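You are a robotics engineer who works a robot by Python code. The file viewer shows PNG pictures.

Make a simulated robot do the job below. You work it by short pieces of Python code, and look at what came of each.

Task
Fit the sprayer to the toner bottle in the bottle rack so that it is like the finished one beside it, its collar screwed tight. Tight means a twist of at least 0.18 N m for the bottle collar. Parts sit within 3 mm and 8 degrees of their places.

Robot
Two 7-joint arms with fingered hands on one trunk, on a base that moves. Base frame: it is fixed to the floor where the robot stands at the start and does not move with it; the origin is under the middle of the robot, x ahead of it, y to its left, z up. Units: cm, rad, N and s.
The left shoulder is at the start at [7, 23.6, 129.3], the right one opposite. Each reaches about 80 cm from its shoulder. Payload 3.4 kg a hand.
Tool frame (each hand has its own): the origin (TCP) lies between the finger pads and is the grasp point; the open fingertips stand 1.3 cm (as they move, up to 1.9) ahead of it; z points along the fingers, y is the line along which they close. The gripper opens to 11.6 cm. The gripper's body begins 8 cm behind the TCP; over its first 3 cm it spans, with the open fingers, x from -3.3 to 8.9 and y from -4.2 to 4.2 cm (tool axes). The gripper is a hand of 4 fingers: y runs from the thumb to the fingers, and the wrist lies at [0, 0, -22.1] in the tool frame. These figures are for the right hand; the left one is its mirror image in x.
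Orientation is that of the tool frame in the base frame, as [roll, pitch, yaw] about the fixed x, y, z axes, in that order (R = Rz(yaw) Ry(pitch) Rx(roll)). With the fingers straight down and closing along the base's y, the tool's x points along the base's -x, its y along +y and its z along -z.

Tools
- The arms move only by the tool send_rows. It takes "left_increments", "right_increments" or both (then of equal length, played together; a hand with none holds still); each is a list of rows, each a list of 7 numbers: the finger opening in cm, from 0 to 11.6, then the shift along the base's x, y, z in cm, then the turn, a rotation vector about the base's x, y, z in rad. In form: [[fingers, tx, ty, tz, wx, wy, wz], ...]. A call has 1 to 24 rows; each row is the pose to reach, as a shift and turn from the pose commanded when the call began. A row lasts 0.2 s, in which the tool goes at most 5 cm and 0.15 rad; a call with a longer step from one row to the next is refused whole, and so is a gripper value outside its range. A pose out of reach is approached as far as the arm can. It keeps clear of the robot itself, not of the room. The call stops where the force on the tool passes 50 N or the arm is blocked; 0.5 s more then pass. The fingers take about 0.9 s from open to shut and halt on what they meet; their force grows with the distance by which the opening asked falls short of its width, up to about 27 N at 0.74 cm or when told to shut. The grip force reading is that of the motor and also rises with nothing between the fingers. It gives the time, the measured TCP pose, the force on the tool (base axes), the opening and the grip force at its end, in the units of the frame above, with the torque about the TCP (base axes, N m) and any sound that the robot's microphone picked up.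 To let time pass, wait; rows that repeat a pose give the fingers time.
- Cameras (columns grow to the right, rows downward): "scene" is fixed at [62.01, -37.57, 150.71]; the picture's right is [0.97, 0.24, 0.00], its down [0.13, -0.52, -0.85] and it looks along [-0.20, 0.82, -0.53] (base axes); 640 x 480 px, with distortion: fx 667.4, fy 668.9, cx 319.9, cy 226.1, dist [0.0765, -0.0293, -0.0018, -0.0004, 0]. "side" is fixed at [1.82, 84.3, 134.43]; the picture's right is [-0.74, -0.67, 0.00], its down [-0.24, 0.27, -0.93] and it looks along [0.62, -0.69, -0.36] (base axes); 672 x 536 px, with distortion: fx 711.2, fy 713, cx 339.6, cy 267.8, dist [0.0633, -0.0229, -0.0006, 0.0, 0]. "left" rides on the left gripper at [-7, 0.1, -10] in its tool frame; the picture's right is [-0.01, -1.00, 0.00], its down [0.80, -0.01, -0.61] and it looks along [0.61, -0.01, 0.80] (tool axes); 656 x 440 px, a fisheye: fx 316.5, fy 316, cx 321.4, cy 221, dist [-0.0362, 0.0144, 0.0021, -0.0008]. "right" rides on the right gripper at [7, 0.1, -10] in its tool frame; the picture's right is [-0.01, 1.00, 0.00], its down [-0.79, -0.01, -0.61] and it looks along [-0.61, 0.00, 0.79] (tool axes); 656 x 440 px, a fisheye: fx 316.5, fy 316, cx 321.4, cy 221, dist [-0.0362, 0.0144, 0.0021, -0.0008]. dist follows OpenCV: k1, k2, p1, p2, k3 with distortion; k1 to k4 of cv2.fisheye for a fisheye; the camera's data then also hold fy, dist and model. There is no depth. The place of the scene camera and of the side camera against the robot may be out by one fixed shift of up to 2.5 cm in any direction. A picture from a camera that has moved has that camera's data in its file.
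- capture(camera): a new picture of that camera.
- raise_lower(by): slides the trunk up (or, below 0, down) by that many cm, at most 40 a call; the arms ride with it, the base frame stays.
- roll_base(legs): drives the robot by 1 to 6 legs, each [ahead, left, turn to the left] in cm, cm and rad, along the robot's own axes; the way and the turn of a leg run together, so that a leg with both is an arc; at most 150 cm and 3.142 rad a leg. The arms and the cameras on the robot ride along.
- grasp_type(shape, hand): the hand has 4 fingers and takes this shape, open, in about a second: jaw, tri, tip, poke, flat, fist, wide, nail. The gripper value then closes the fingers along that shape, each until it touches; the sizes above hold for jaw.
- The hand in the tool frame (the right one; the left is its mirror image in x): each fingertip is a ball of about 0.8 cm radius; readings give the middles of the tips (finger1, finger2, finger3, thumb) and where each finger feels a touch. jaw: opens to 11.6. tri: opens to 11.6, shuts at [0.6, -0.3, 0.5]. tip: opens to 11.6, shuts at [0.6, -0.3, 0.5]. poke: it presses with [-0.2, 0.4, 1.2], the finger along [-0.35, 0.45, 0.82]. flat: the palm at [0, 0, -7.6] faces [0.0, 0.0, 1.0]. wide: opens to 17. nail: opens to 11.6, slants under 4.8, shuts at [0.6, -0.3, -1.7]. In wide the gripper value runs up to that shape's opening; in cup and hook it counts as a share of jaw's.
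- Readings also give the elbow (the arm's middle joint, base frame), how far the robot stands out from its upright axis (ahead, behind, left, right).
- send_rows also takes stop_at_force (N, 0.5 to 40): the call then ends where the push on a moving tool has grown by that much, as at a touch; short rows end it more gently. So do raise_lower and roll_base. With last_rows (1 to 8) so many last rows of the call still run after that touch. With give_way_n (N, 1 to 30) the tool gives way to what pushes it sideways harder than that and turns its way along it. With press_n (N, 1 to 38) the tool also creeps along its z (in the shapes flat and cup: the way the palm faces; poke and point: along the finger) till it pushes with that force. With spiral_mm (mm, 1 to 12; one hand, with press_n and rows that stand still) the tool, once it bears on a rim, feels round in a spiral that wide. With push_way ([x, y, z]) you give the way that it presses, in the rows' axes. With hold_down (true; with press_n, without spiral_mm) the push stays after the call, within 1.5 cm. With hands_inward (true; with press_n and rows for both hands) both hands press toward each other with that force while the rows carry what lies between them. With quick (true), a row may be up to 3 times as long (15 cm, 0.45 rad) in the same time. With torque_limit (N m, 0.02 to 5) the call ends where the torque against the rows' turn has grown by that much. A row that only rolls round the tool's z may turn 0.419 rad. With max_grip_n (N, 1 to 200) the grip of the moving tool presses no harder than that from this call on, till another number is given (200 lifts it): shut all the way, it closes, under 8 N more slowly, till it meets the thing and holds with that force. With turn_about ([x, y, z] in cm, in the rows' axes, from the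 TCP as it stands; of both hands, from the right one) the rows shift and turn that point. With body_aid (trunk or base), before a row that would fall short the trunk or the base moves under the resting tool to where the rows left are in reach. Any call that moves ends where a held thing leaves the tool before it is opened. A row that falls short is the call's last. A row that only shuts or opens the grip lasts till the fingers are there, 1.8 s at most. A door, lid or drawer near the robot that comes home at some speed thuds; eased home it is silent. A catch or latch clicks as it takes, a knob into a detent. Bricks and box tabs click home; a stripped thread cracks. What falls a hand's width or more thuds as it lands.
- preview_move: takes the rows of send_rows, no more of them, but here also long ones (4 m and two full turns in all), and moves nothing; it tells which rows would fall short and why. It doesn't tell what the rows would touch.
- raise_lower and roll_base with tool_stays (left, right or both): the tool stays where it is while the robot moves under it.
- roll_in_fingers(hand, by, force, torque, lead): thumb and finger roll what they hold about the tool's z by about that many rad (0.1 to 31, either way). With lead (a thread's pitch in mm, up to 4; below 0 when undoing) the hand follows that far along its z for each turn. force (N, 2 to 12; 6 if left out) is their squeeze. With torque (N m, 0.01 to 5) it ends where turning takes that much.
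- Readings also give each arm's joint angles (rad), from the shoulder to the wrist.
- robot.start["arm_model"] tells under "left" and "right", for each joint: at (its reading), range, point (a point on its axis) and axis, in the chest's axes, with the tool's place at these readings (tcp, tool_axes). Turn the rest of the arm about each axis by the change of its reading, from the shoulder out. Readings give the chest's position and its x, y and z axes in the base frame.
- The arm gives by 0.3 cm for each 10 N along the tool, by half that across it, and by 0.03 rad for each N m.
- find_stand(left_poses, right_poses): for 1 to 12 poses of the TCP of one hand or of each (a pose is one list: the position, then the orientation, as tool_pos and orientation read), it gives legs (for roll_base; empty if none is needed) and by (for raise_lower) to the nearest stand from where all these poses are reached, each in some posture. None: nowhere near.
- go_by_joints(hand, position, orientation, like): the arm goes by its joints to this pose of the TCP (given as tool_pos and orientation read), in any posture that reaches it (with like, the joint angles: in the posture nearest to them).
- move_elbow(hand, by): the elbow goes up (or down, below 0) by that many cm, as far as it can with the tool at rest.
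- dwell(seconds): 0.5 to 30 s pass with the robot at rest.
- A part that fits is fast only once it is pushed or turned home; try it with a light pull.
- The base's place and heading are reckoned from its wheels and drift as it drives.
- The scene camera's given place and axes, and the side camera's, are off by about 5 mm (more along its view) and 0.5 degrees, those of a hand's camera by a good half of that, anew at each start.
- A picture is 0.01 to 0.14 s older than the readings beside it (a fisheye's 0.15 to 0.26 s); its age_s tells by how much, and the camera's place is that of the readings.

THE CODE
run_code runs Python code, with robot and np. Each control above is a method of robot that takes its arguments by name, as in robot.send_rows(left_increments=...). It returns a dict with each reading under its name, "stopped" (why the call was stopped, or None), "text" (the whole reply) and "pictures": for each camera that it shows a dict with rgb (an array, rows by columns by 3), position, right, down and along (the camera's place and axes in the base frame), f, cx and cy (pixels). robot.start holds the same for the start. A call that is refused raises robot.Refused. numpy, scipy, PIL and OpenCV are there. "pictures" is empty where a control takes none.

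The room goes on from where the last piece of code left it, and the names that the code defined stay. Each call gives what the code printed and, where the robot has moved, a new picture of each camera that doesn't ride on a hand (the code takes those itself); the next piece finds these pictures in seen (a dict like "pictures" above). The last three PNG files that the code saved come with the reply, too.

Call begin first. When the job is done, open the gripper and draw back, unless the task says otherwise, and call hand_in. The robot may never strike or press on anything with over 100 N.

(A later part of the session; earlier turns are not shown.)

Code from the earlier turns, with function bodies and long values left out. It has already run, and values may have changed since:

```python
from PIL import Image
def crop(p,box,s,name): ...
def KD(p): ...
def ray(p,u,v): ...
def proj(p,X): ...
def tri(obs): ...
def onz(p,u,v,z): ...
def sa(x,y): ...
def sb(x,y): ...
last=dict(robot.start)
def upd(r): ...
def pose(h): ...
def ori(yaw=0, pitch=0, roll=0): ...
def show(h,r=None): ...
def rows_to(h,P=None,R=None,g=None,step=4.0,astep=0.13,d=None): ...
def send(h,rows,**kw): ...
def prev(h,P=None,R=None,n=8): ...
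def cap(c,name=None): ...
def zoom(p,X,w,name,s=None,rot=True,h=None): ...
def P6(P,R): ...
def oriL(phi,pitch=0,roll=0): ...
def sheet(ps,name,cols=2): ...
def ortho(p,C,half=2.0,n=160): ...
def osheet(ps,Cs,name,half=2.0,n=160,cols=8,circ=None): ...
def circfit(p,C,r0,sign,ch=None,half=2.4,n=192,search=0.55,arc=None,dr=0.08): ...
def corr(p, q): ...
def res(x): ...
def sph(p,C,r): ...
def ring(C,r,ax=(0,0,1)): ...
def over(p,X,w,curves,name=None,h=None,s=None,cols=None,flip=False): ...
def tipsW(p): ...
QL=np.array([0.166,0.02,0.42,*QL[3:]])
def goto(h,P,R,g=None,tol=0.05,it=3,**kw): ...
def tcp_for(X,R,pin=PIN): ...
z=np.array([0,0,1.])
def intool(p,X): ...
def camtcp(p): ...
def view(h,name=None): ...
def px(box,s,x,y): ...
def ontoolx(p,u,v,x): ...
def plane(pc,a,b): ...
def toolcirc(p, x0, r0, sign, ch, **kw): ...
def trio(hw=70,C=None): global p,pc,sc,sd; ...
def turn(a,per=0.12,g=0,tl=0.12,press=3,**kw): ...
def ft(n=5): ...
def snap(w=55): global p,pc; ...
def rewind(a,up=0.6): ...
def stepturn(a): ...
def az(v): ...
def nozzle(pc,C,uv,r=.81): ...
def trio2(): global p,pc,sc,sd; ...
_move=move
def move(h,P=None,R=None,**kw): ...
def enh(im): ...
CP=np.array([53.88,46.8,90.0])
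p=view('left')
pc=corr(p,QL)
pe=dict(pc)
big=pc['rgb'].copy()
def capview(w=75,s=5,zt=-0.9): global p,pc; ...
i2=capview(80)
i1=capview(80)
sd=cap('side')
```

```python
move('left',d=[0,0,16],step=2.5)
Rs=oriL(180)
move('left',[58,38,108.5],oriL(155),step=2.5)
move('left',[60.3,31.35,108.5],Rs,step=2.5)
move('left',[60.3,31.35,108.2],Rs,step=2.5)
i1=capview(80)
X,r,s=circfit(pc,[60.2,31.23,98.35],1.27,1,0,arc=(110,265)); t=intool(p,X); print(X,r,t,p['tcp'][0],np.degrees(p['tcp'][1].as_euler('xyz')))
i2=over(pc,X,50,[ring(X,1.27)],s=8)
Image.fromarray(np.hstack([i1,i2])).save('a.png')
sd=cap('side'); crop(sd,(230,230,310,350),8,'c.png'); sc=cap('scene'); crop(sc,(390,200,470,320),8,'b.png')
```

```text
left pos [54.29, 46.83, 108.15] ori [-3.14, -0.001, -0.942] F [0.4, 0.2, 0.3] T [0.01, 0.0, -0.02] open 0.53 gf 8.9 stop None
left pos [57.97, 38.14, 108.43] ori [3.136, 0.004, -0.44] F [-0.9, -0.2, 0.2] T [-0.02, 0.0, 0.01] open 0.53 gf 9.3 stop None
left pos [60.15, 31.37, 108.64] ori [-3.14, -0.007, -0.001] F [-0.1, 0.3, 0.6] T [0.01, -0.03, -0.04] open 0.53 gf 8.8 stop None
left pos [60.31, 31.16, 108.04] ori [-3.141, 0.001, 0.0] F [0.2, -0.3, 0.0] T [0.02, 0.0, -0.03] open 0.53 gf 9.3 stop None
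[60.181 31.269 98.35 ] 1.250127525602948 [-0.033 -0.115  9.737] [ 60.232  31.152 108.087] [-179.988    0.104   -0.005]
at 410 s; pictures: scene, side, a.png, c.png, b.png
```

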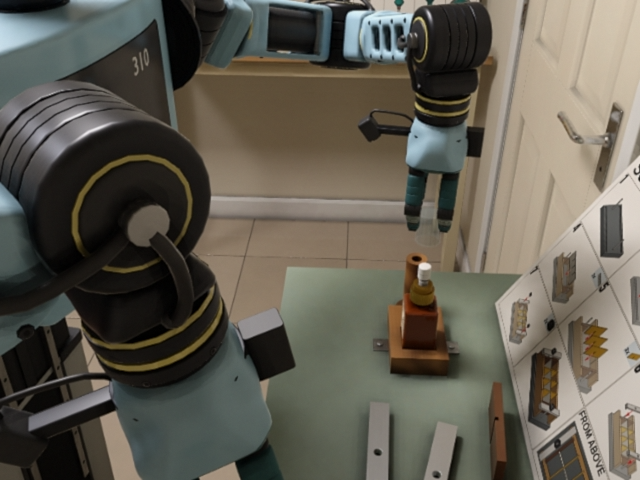

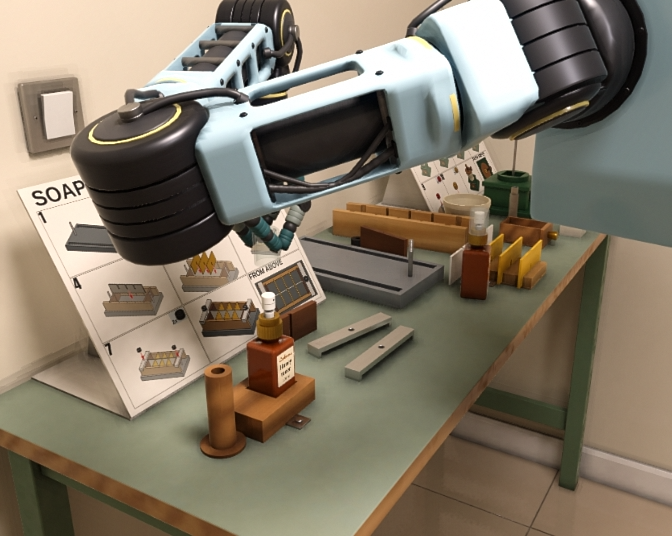

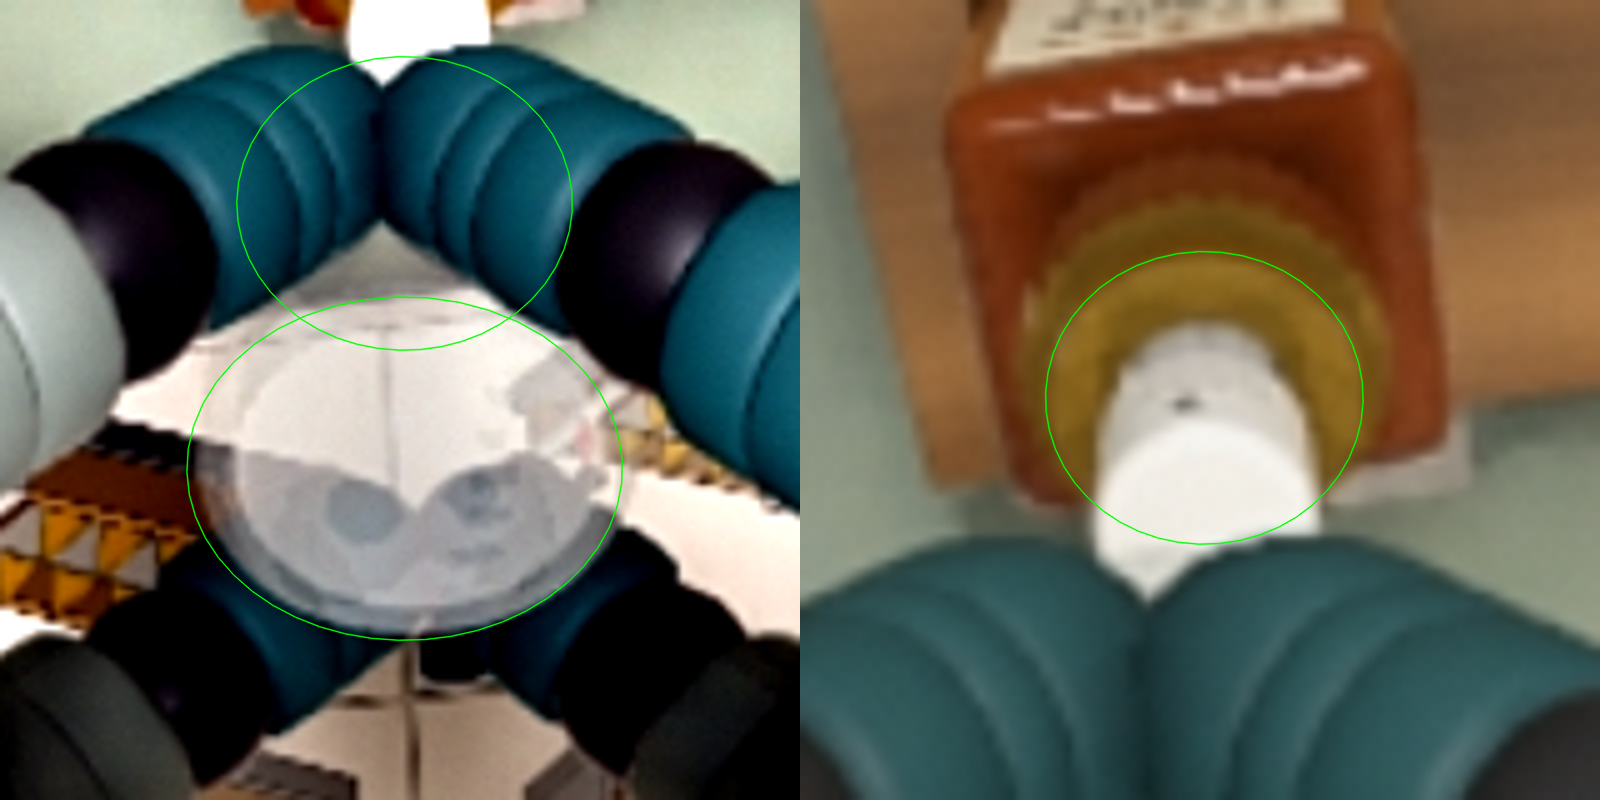

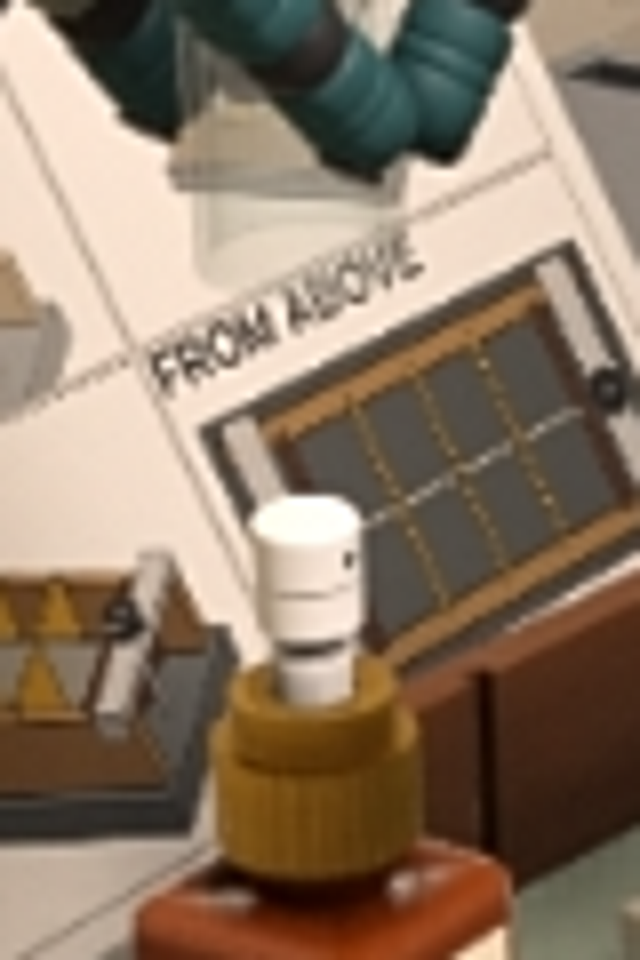

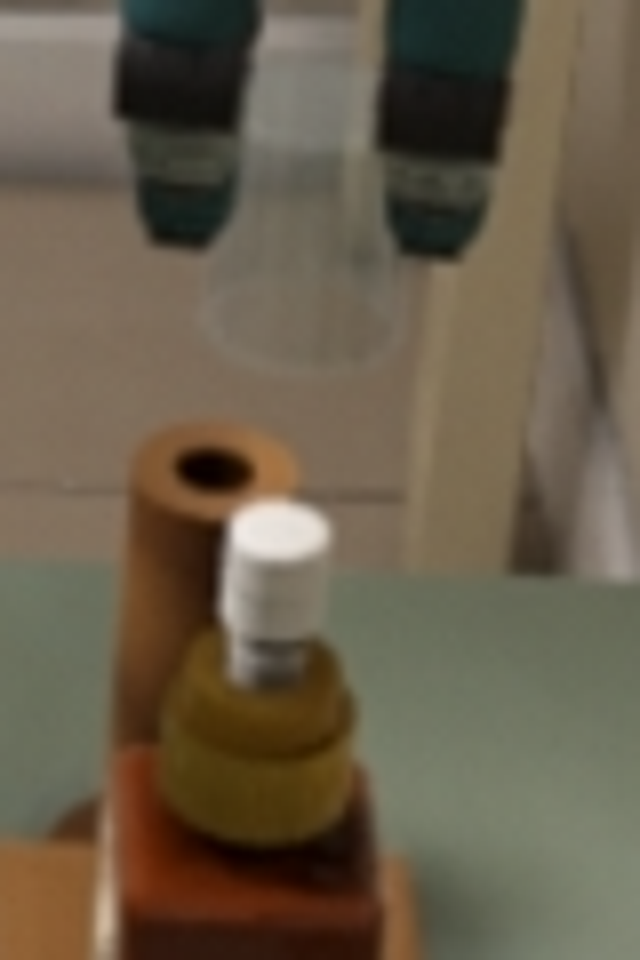

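```python
move('left',d=pose('left')[1].apply([0,-0.12,6.2]),step=0.5,stop_at_force=3)
i1=capview(80); Image.fromarray(i1).save('a.png'); print(p['tcp'][0])
sd=cap('side'); crop(sd,(235,270,305,350),12,'c.png'); sc=cap('scene'); crop(sc,(395,240,455,315),13,'b.png')
```

```text
left pos [60.33, 31.3, 101.87] ori [-3.141, 0.003, 0.0] F [0.0, 0.3, -0.3] T [0.02, -0.02, -0.01] open 0.53 gf 9.1 stop None
[ 60.173  31.219 101.931]
at 413 s; pictures: scene, side, a.png, c.png, b.png
```

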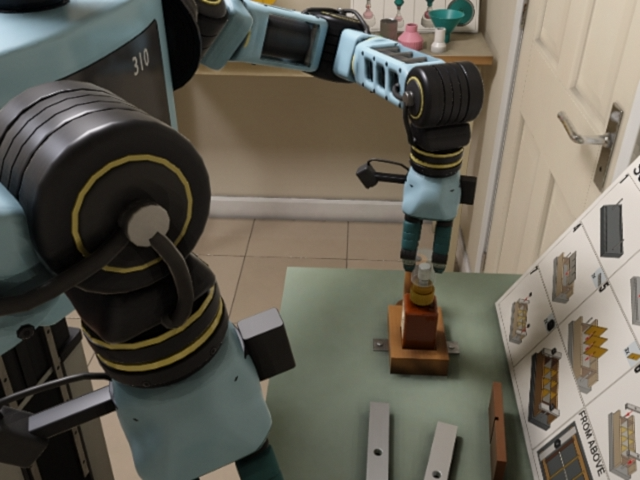

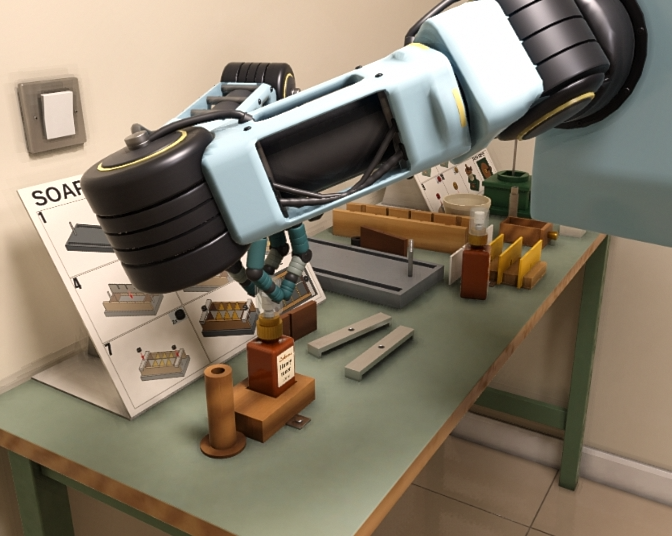

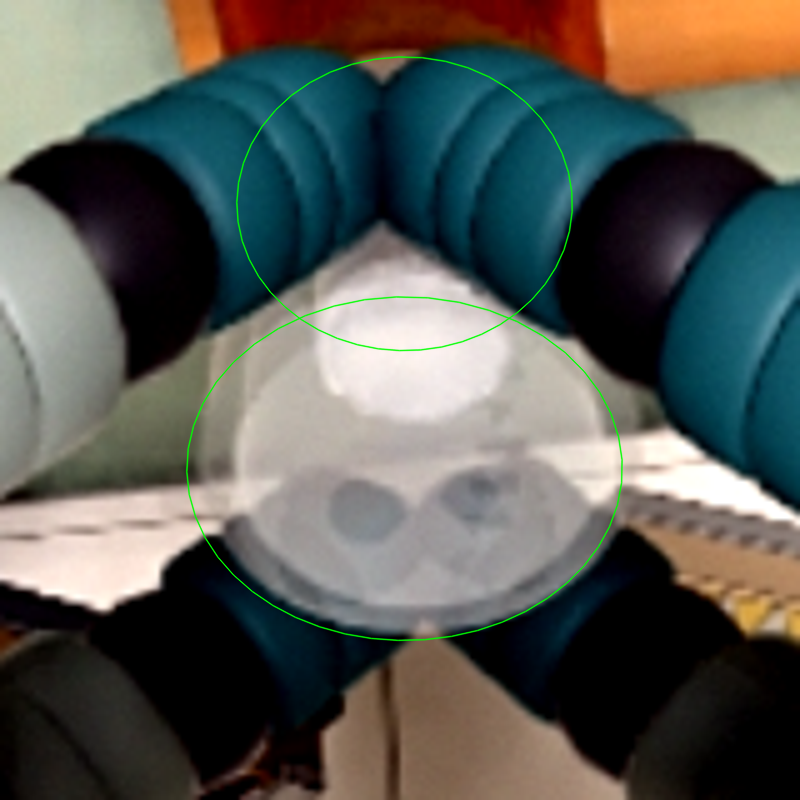

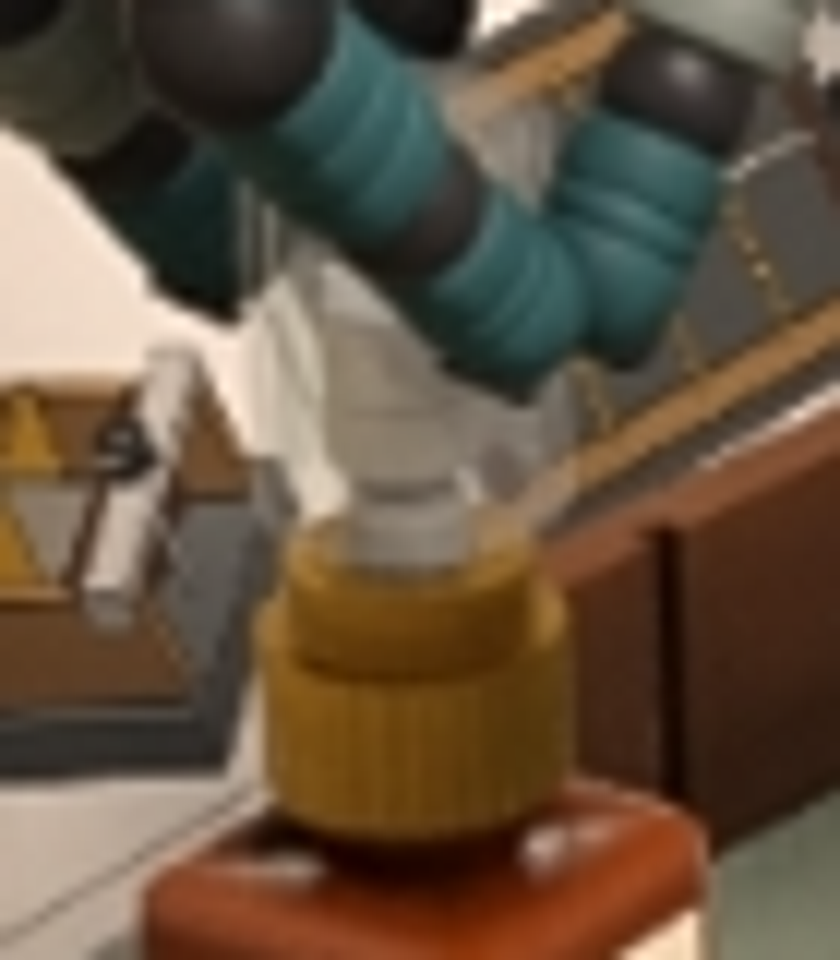

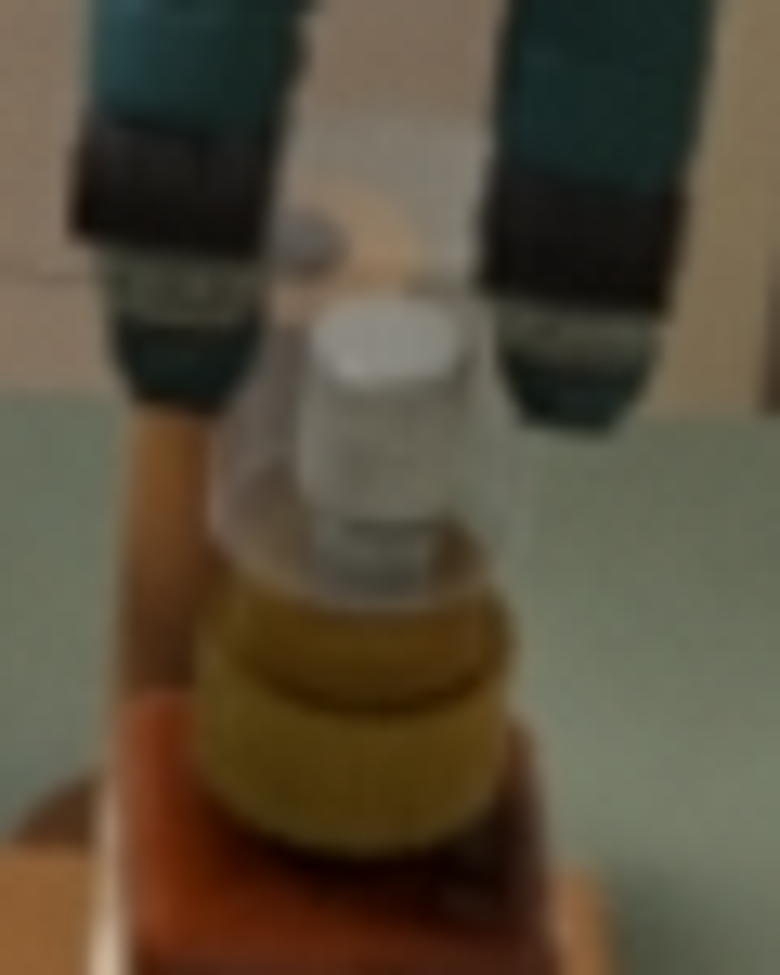

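```python
move('left',d=[0.01,0.1,0])
move('left',d=[0,0,-1.3],step=0.08,stop_at_force=3)
def trio3():
    global sd,sc
    i1=capview(80); Image.fromarray(i1).save('a.png'); print(p['tcp'][0],last['left_mean force'],last['left_fingertips'],last['left_touch'])
    sd=cap('side'); crop(sd,(235,270,305,350),12,'c.png'); sc=cap('scene'); crop(sc,(395,240,455,315),13,'b.png')
print([l for l in last['text'].split('\n') if not l.startswith(('left','right','chest','trunk','robot','stands'))]); trio3()
```

```text
left pos [60.33, 31.3, 101.87] ori [-3.141, 0.001, 0.0] F [-0.5, 1.1, 0.3] T [0.02, -0.01, 0.02] open 0.53 gf 9.3 stop None
left pos [60.38, 31.38, 100.52] ori [-3.141, 0.001, 0.0] F [-1.0, -0.5, 0.9] T [0.0, 0.01, -0.06] open 0.52 gf 8.9 stop None
['clock: 417.3']
[ 60.319  31.281 100.662] [-0.48, -0.53, 1.11] [[-1.87, 0.71, 0.37], [1.9, 0.48, 0.05], [1.88, -0.8, 0.24], [-1.88, -0.52, 0.2]] [[-1.45, 0.55, 0.25], [1.51, 0.3, 0.25], [1.51, -0.5, 0.28], None]
at 418 s; pictures: scene, side, a.png, c.png, b.png
```

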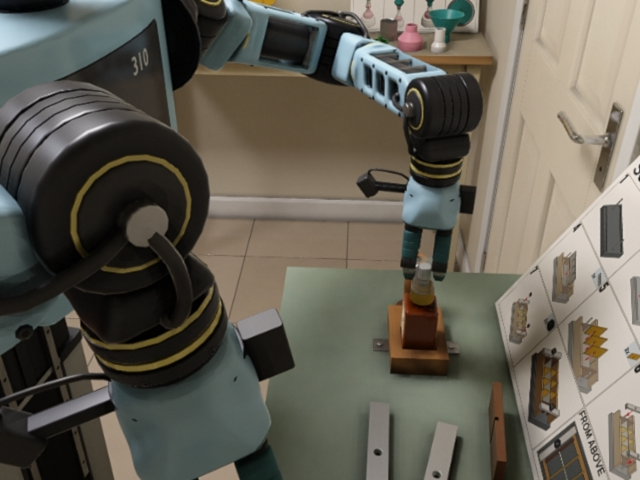

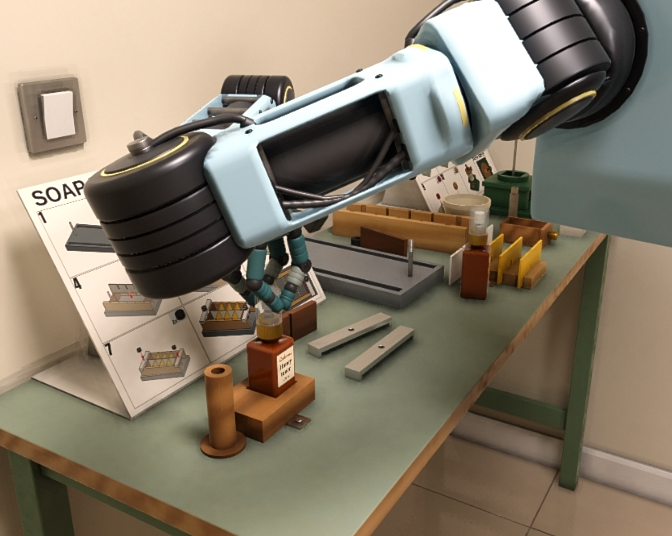

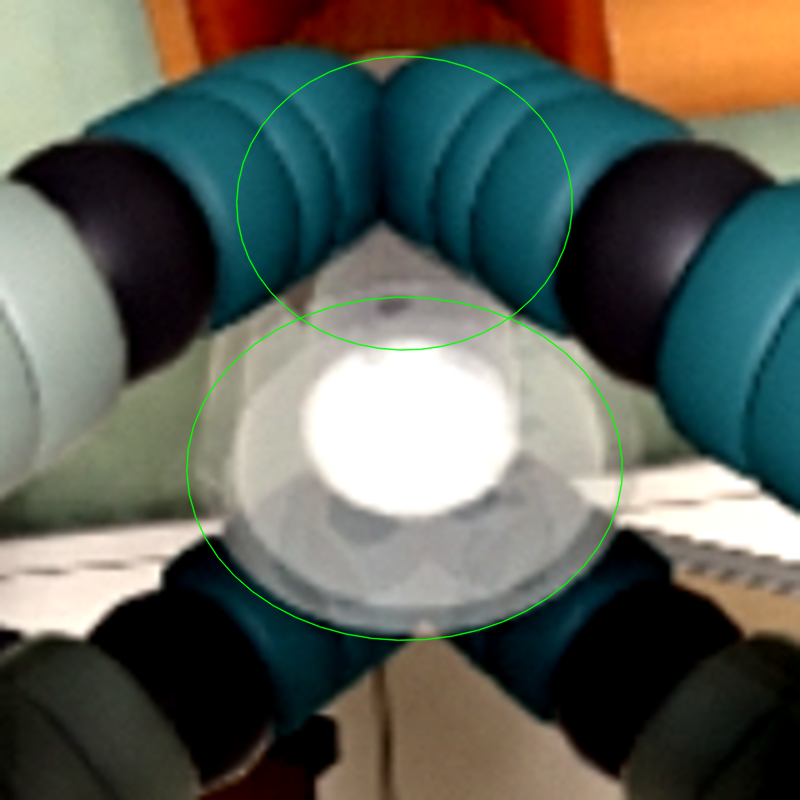

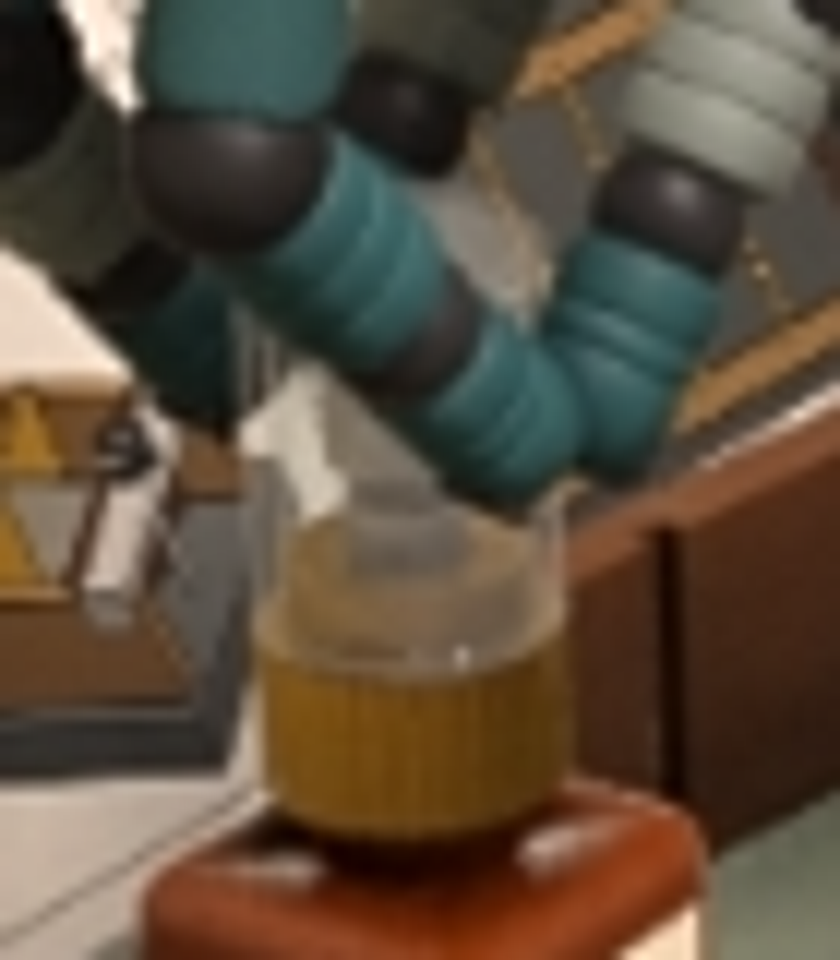

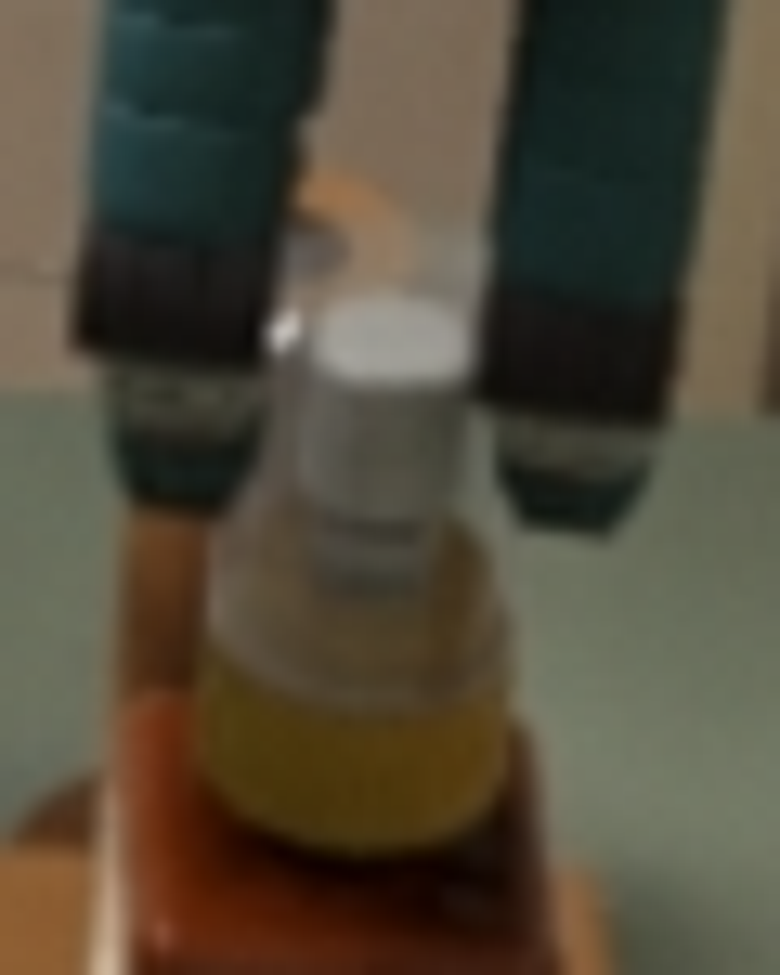

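```python
def msgs(r): return [l for l in r['text'].split('\n') if not l.startswith(('left','right','chest','trunk','robot','stands'))]
send('left',[[0,0,0,0,0,0,0]]*2,max_grip_n=14)
for F in (5,9):
    r=send('left',[[0,0,0,0,0,0,0]]*8,press_n=F); show('left'); print(msgs(r))
    if 'snap' in r['text'] or 'click' in r['text']: break
trio3()
```

```text
left pos [60.43, 31.44, 100.55] ori [-3.141, 0.001, 0.0] F [0.0, -0.9, 4.7] T [0.02, 0.06, 0.0] open 0.51 gf 14.0 stop None
['clock: 420.3']
left pos [60.42, 31.34, 100.66] ori [-3.141, 0.003, 0.002] F [0.5, 0.5, 8.9] T [0.02, 0.08, 0.01] open 0.51 gf 13.7 stop None
['clock: 422.3']
[ 60.322  31.243 100.491] [0.14, 0.15, 9.03] [[-1.87, 0.71, 0.37], [1.97, 0.35, 0.08], [1.89, -0.75, 0.29], [-2.03, -0.44, 0.19]] [[-1.46, 0.44, 0.34], [1.53, 0.29, 0.58], [1.51, -0.49, 0.31], [-1.61, -0.35, 0.73]]
at 423 s; pictures: scene, side, a.png, c.png, b.png
```

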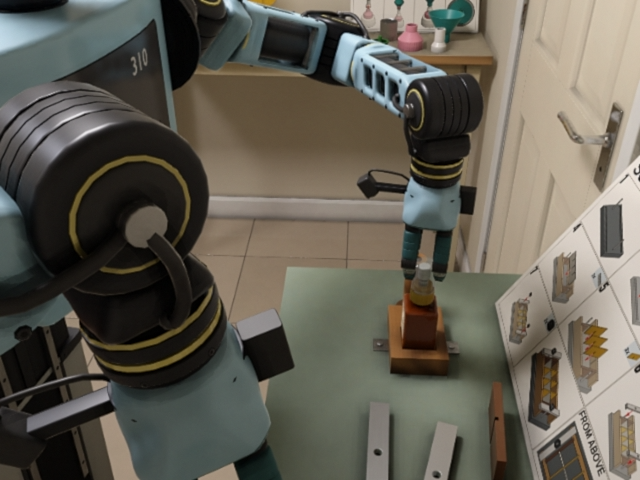

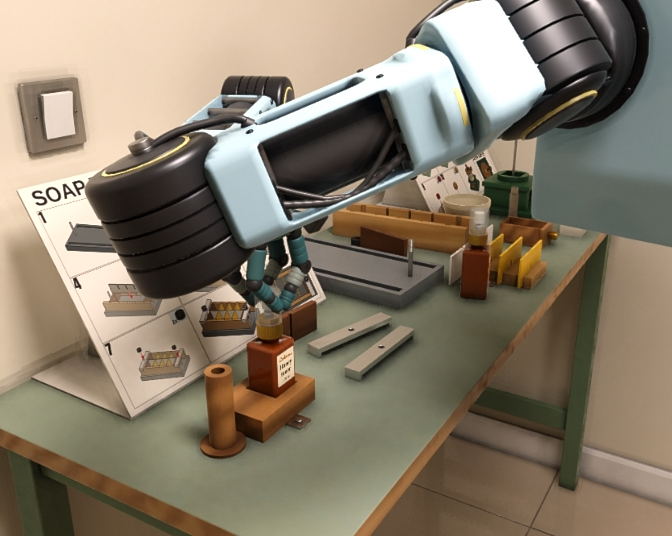

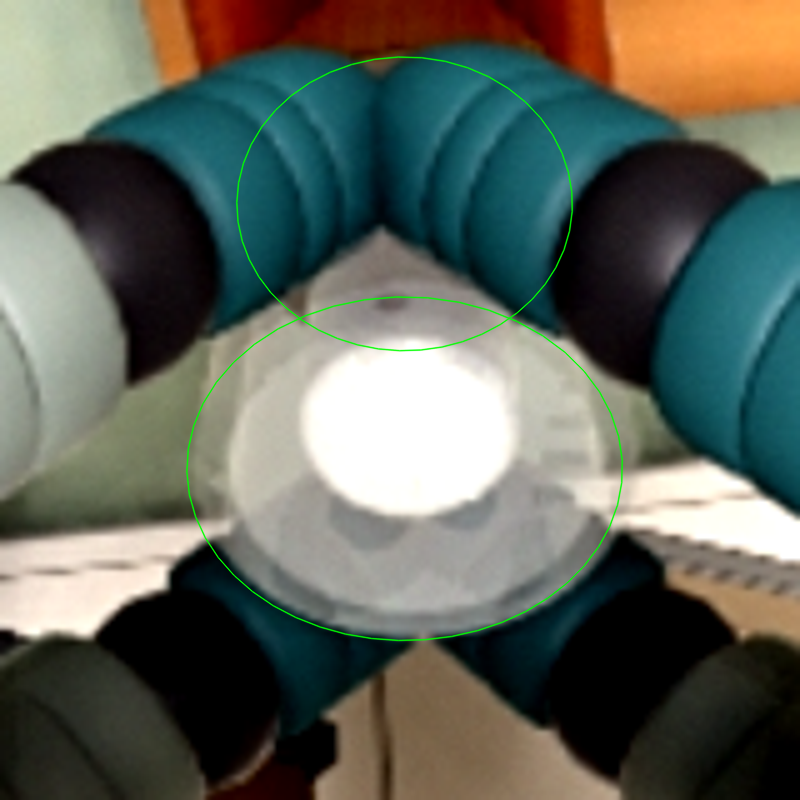

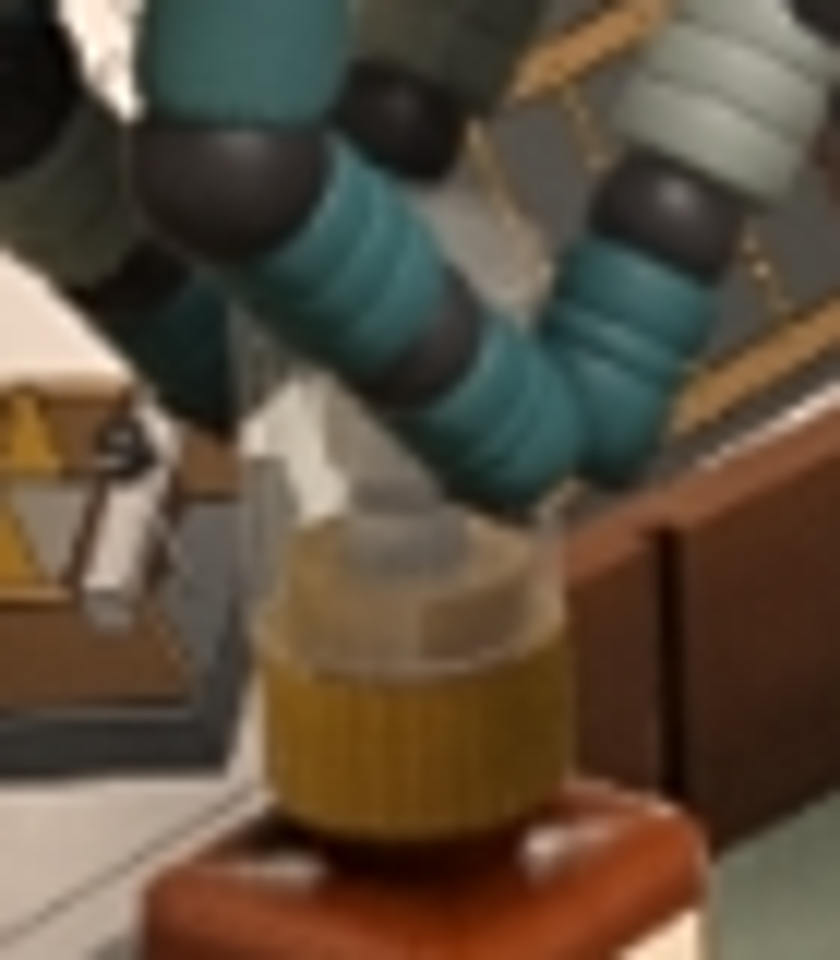

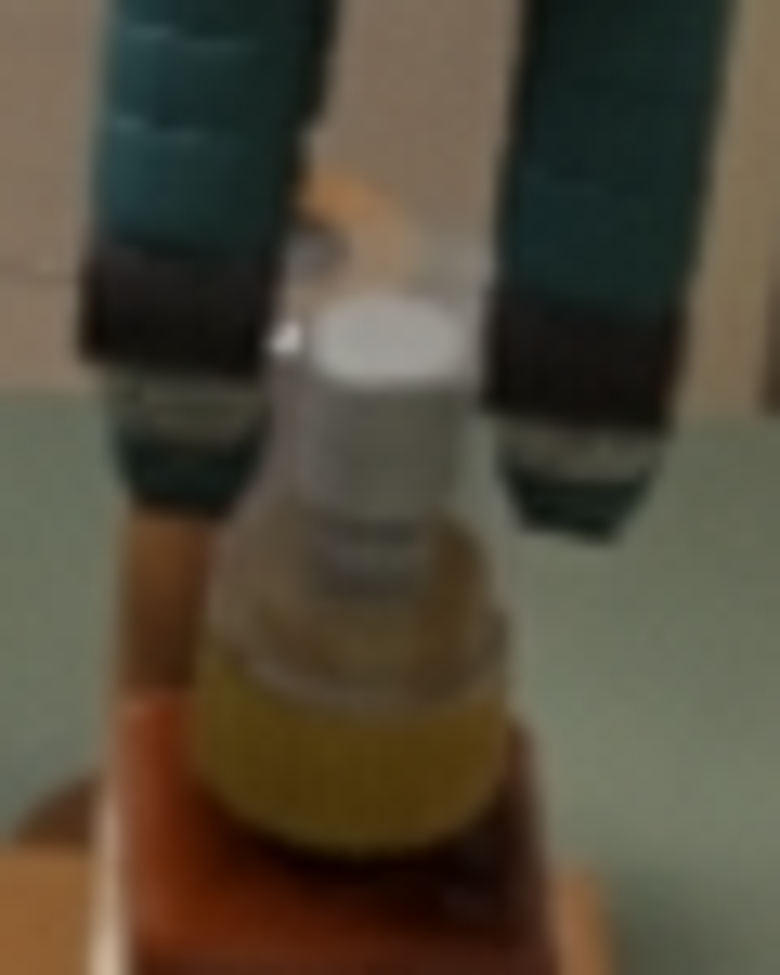

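```python
send('left',[[0,0,0,0,0,0,0]]*1,max_grip_n=19)
for F in (14,19):
    r=send('left',[[0,0,0,0,0,0,0]]*7,press_n=F); show('left'); print(msgs(r))
    if 'snap' in r['text'] or 'click' in r['text']: break
trio3()
```

```text
left pos [60.43, 31.16, 100.5] ori [-3.14, 0.001, 0.0] F [-0.1, -0.3, 14.0] T [0.03, 0.06, 0.02] open 0.56 gf 18.8 stop None
['clock: 425.1', 'heard: snap']
[ 60.476  31.306 100.418] [-0.01, -0.27, 13.71] [[-1.86, 0.62, 0.29], [1.96, 0.28, -0.08], [1.89, -0.56, 0.31], [-2.05, -0.34, 0.14]] [[-1.56, 0.4, 0.16], None, [1.49, -0.43, 0.24], None]
at 426 s; pictures: scene, side, a.png, c.png, b.png
```

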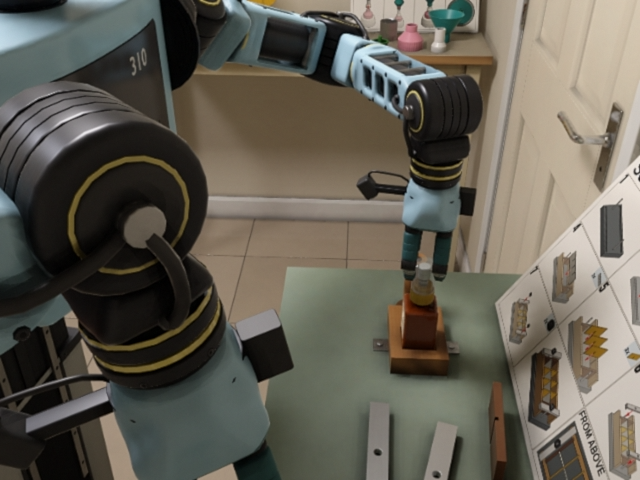

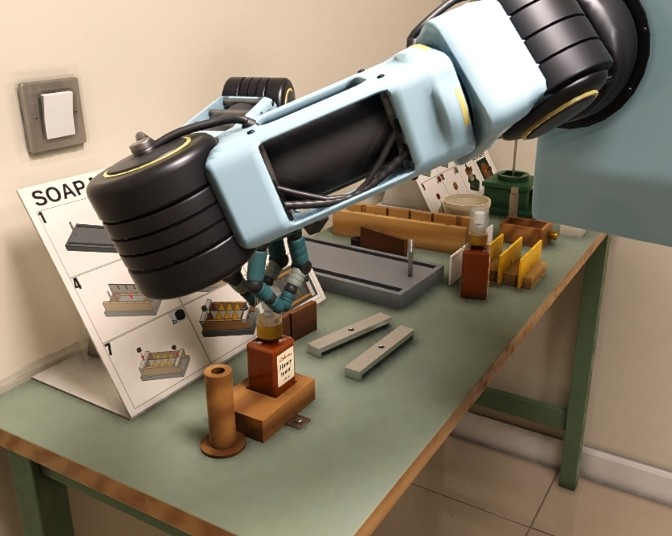

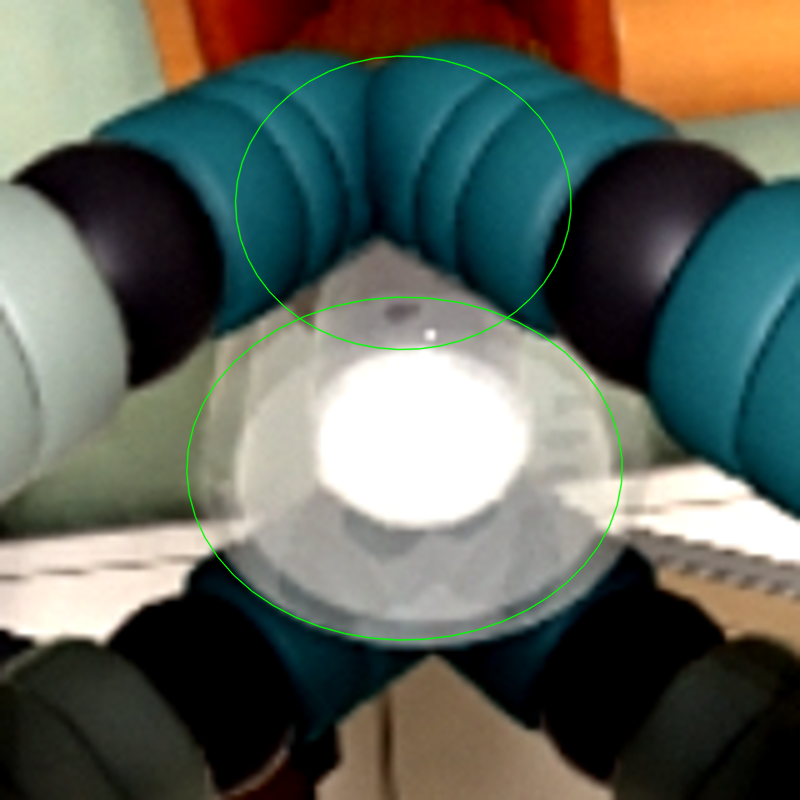

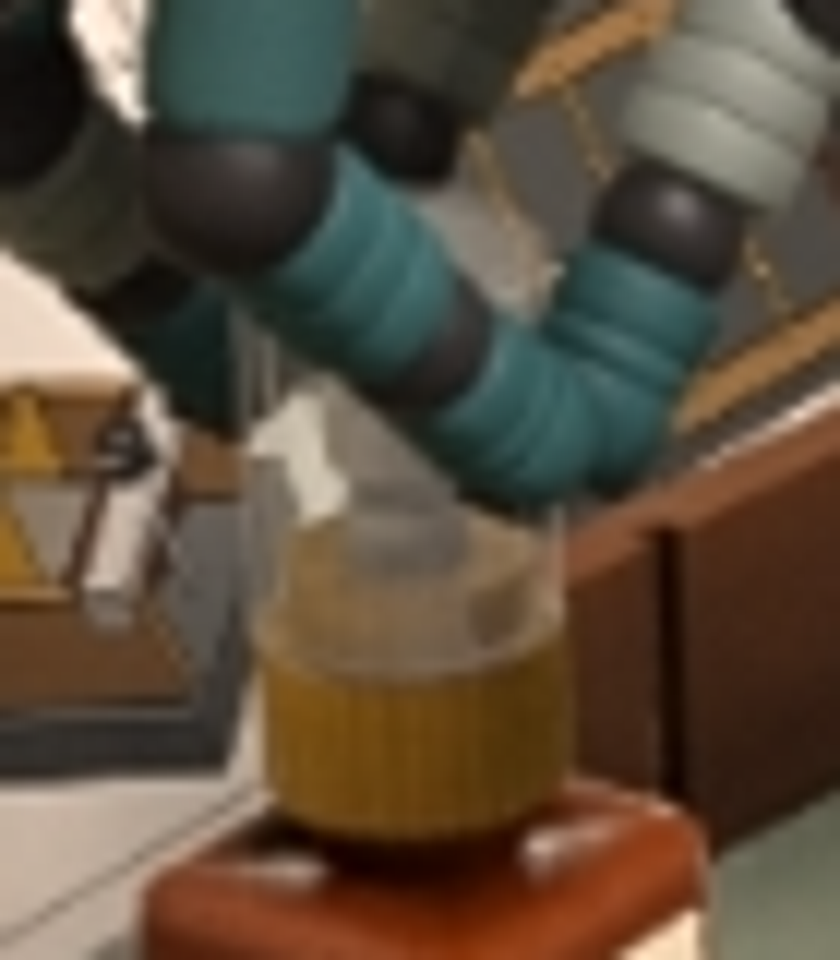

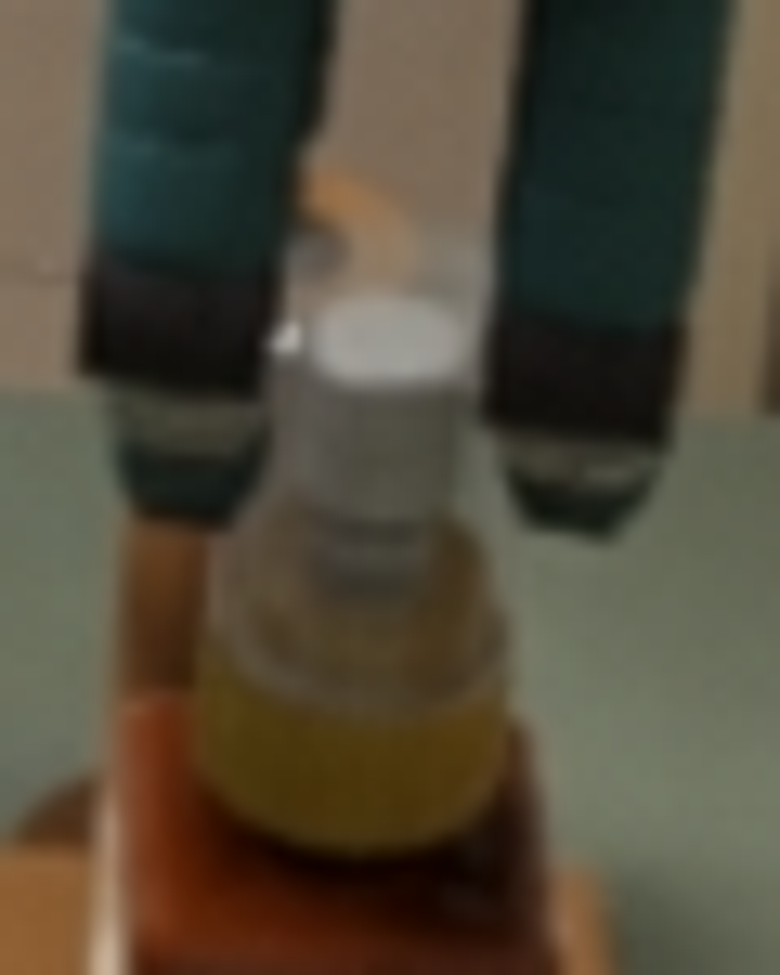

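```python
for k in range(8):
    move('left',d=[0,0,0.15],v=False); upd(robot.dwell(seconds=0.6)); print(last['left_tool_pos'],last['left_mean force'])
    if last['left_mean force'][2]<0.3: break
s0=cap('side')
move('left',d=[0,0,0.3],step=0.1); ft(3); print(msgs(last))
s1=cap('side')
a=[np.array(Image.fromarray(s['rgb']).crop((235,280,305,405)).resize((490,875),Image.BICUBIC)) for s in (s0,s1)]
Image.fromarray(np.hstack(a)).save('a.png')
```

```text
[60.38, 31.14, 100.52] [1.49, -0.24, 9.57]
[60.38, 31.16, 100.53] [1.02, -1.15, 6.24]
[60.38, 31.15, 100.54] [0.31, -1.12, 3.48]
[60.45, 31.38, 100.43] [0.58, -0.33, -1.12]
left pos [60.48, 31.46, 100.62] ori [3.141, -0.001, 0.0] F [-0.3, -0.6, -2.7] T [-0.03, -0.07, 0.01] open 0.38 gf 19.2 stop None
F [ 0.66   0.257 -2.547] T [ 0.013 -0.083  0.003] +- [0.011 0.007 0.01 ]
['clock: 432.1']
at 432 s; pictures: scene, side, a.png
```

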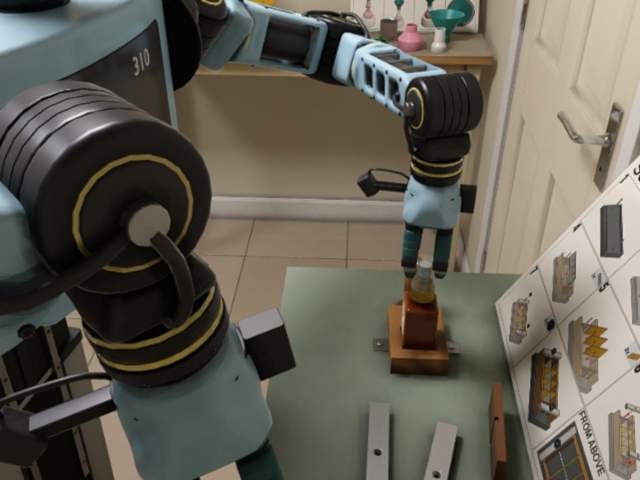

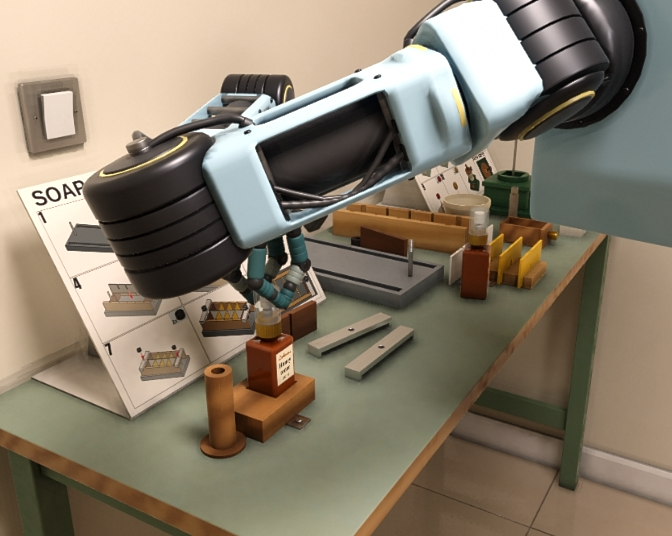

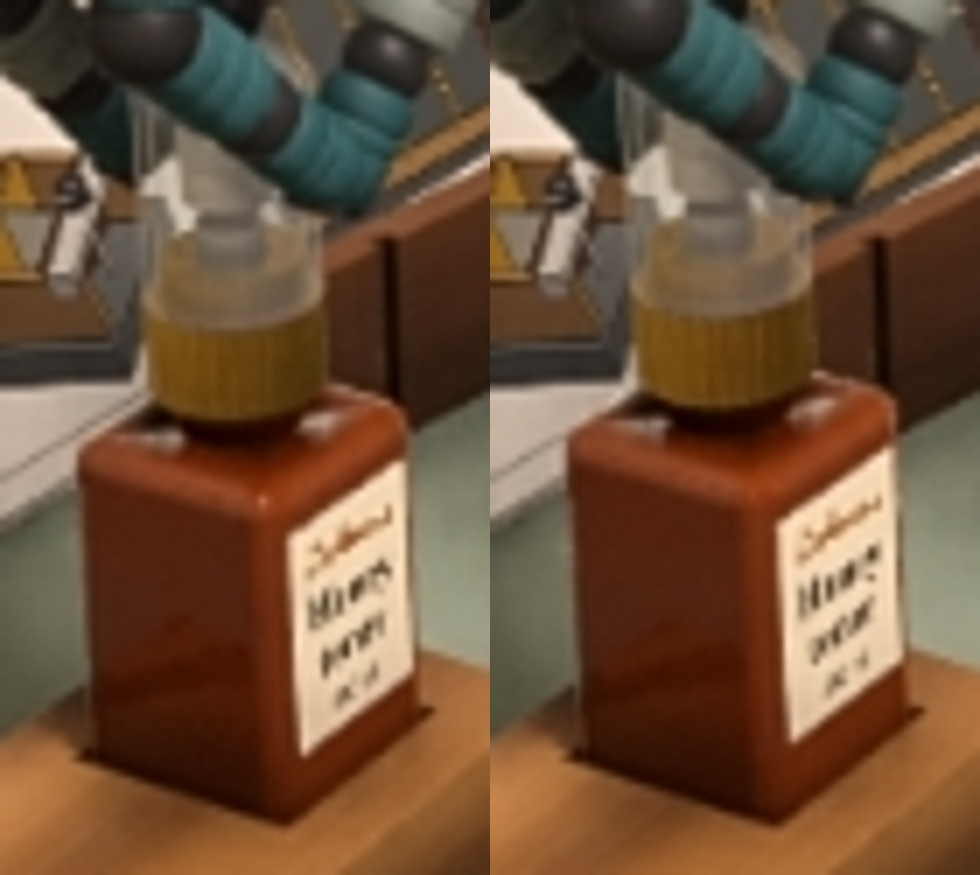

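```python
for k in range(8):
    move('left',d=[0,0,-0.1],v=False); upd(robot.dwell(seconds=0.6)); print(last['left_tool_pos'],last['left_mean force'])
    if last['left_mean force'][2]>0.8: break
send('left',[[0.6,0,0,0,0,0,0],[1.2,0,0,0,0,0,0],[2.2,0,0,0,0,0,0],[4,0,0,0,0,0,0],[4,0,0,0,0,0,0]]); print(msgs(last))
move('left',d=[0,0,6],step=1.0)
move('left',[58,31,105.5],oriL(188,12),g=7,step=2)
p=view('left'); pc=corr(p,QL)
X=np.array([60.2,31.23,98.35]); zoom(pc,X-z*2,85,'a.png',s=5)
sd=cap('side'); crop(sd,(170,270,400,480),4,'c.png'); sc=cap('scene'); crop(sc,(370,240,480,390),6,'b.png')
```

```text
[60.5, 31.51, 100.61] [0.39, 0.13, -2.12]
[60.48, 31.32, 100.66] [0.79, 0.2, -1.9]
[60.56, 31.09, 100.51] [0.67, 0.12, -1.28]
[60.55, 31.08, 100.5] [0.22, -0.65, 2.97]
['clock: 438.5']
left pos [60.39, 31.24, 106.59] ori [-3.14, 0.004, 0.001] F [-0.4, 0.0, 0.0] T [-0.01, 0.04, 0.02] open 4.12 gf 0.2 stop None
left pos [58.05, 31.15, 105.42] ori [-3.136, -0.21, 0.144] F [-1.1, -0.7, -0.9] T [0.0, 0.04, 0.0] open 6.83 gf 0.0 stop None
a.png box (232, 48, 402, 218) s 5
at 442 s; pictures: scene, side, a.png, c.png, b.png
```

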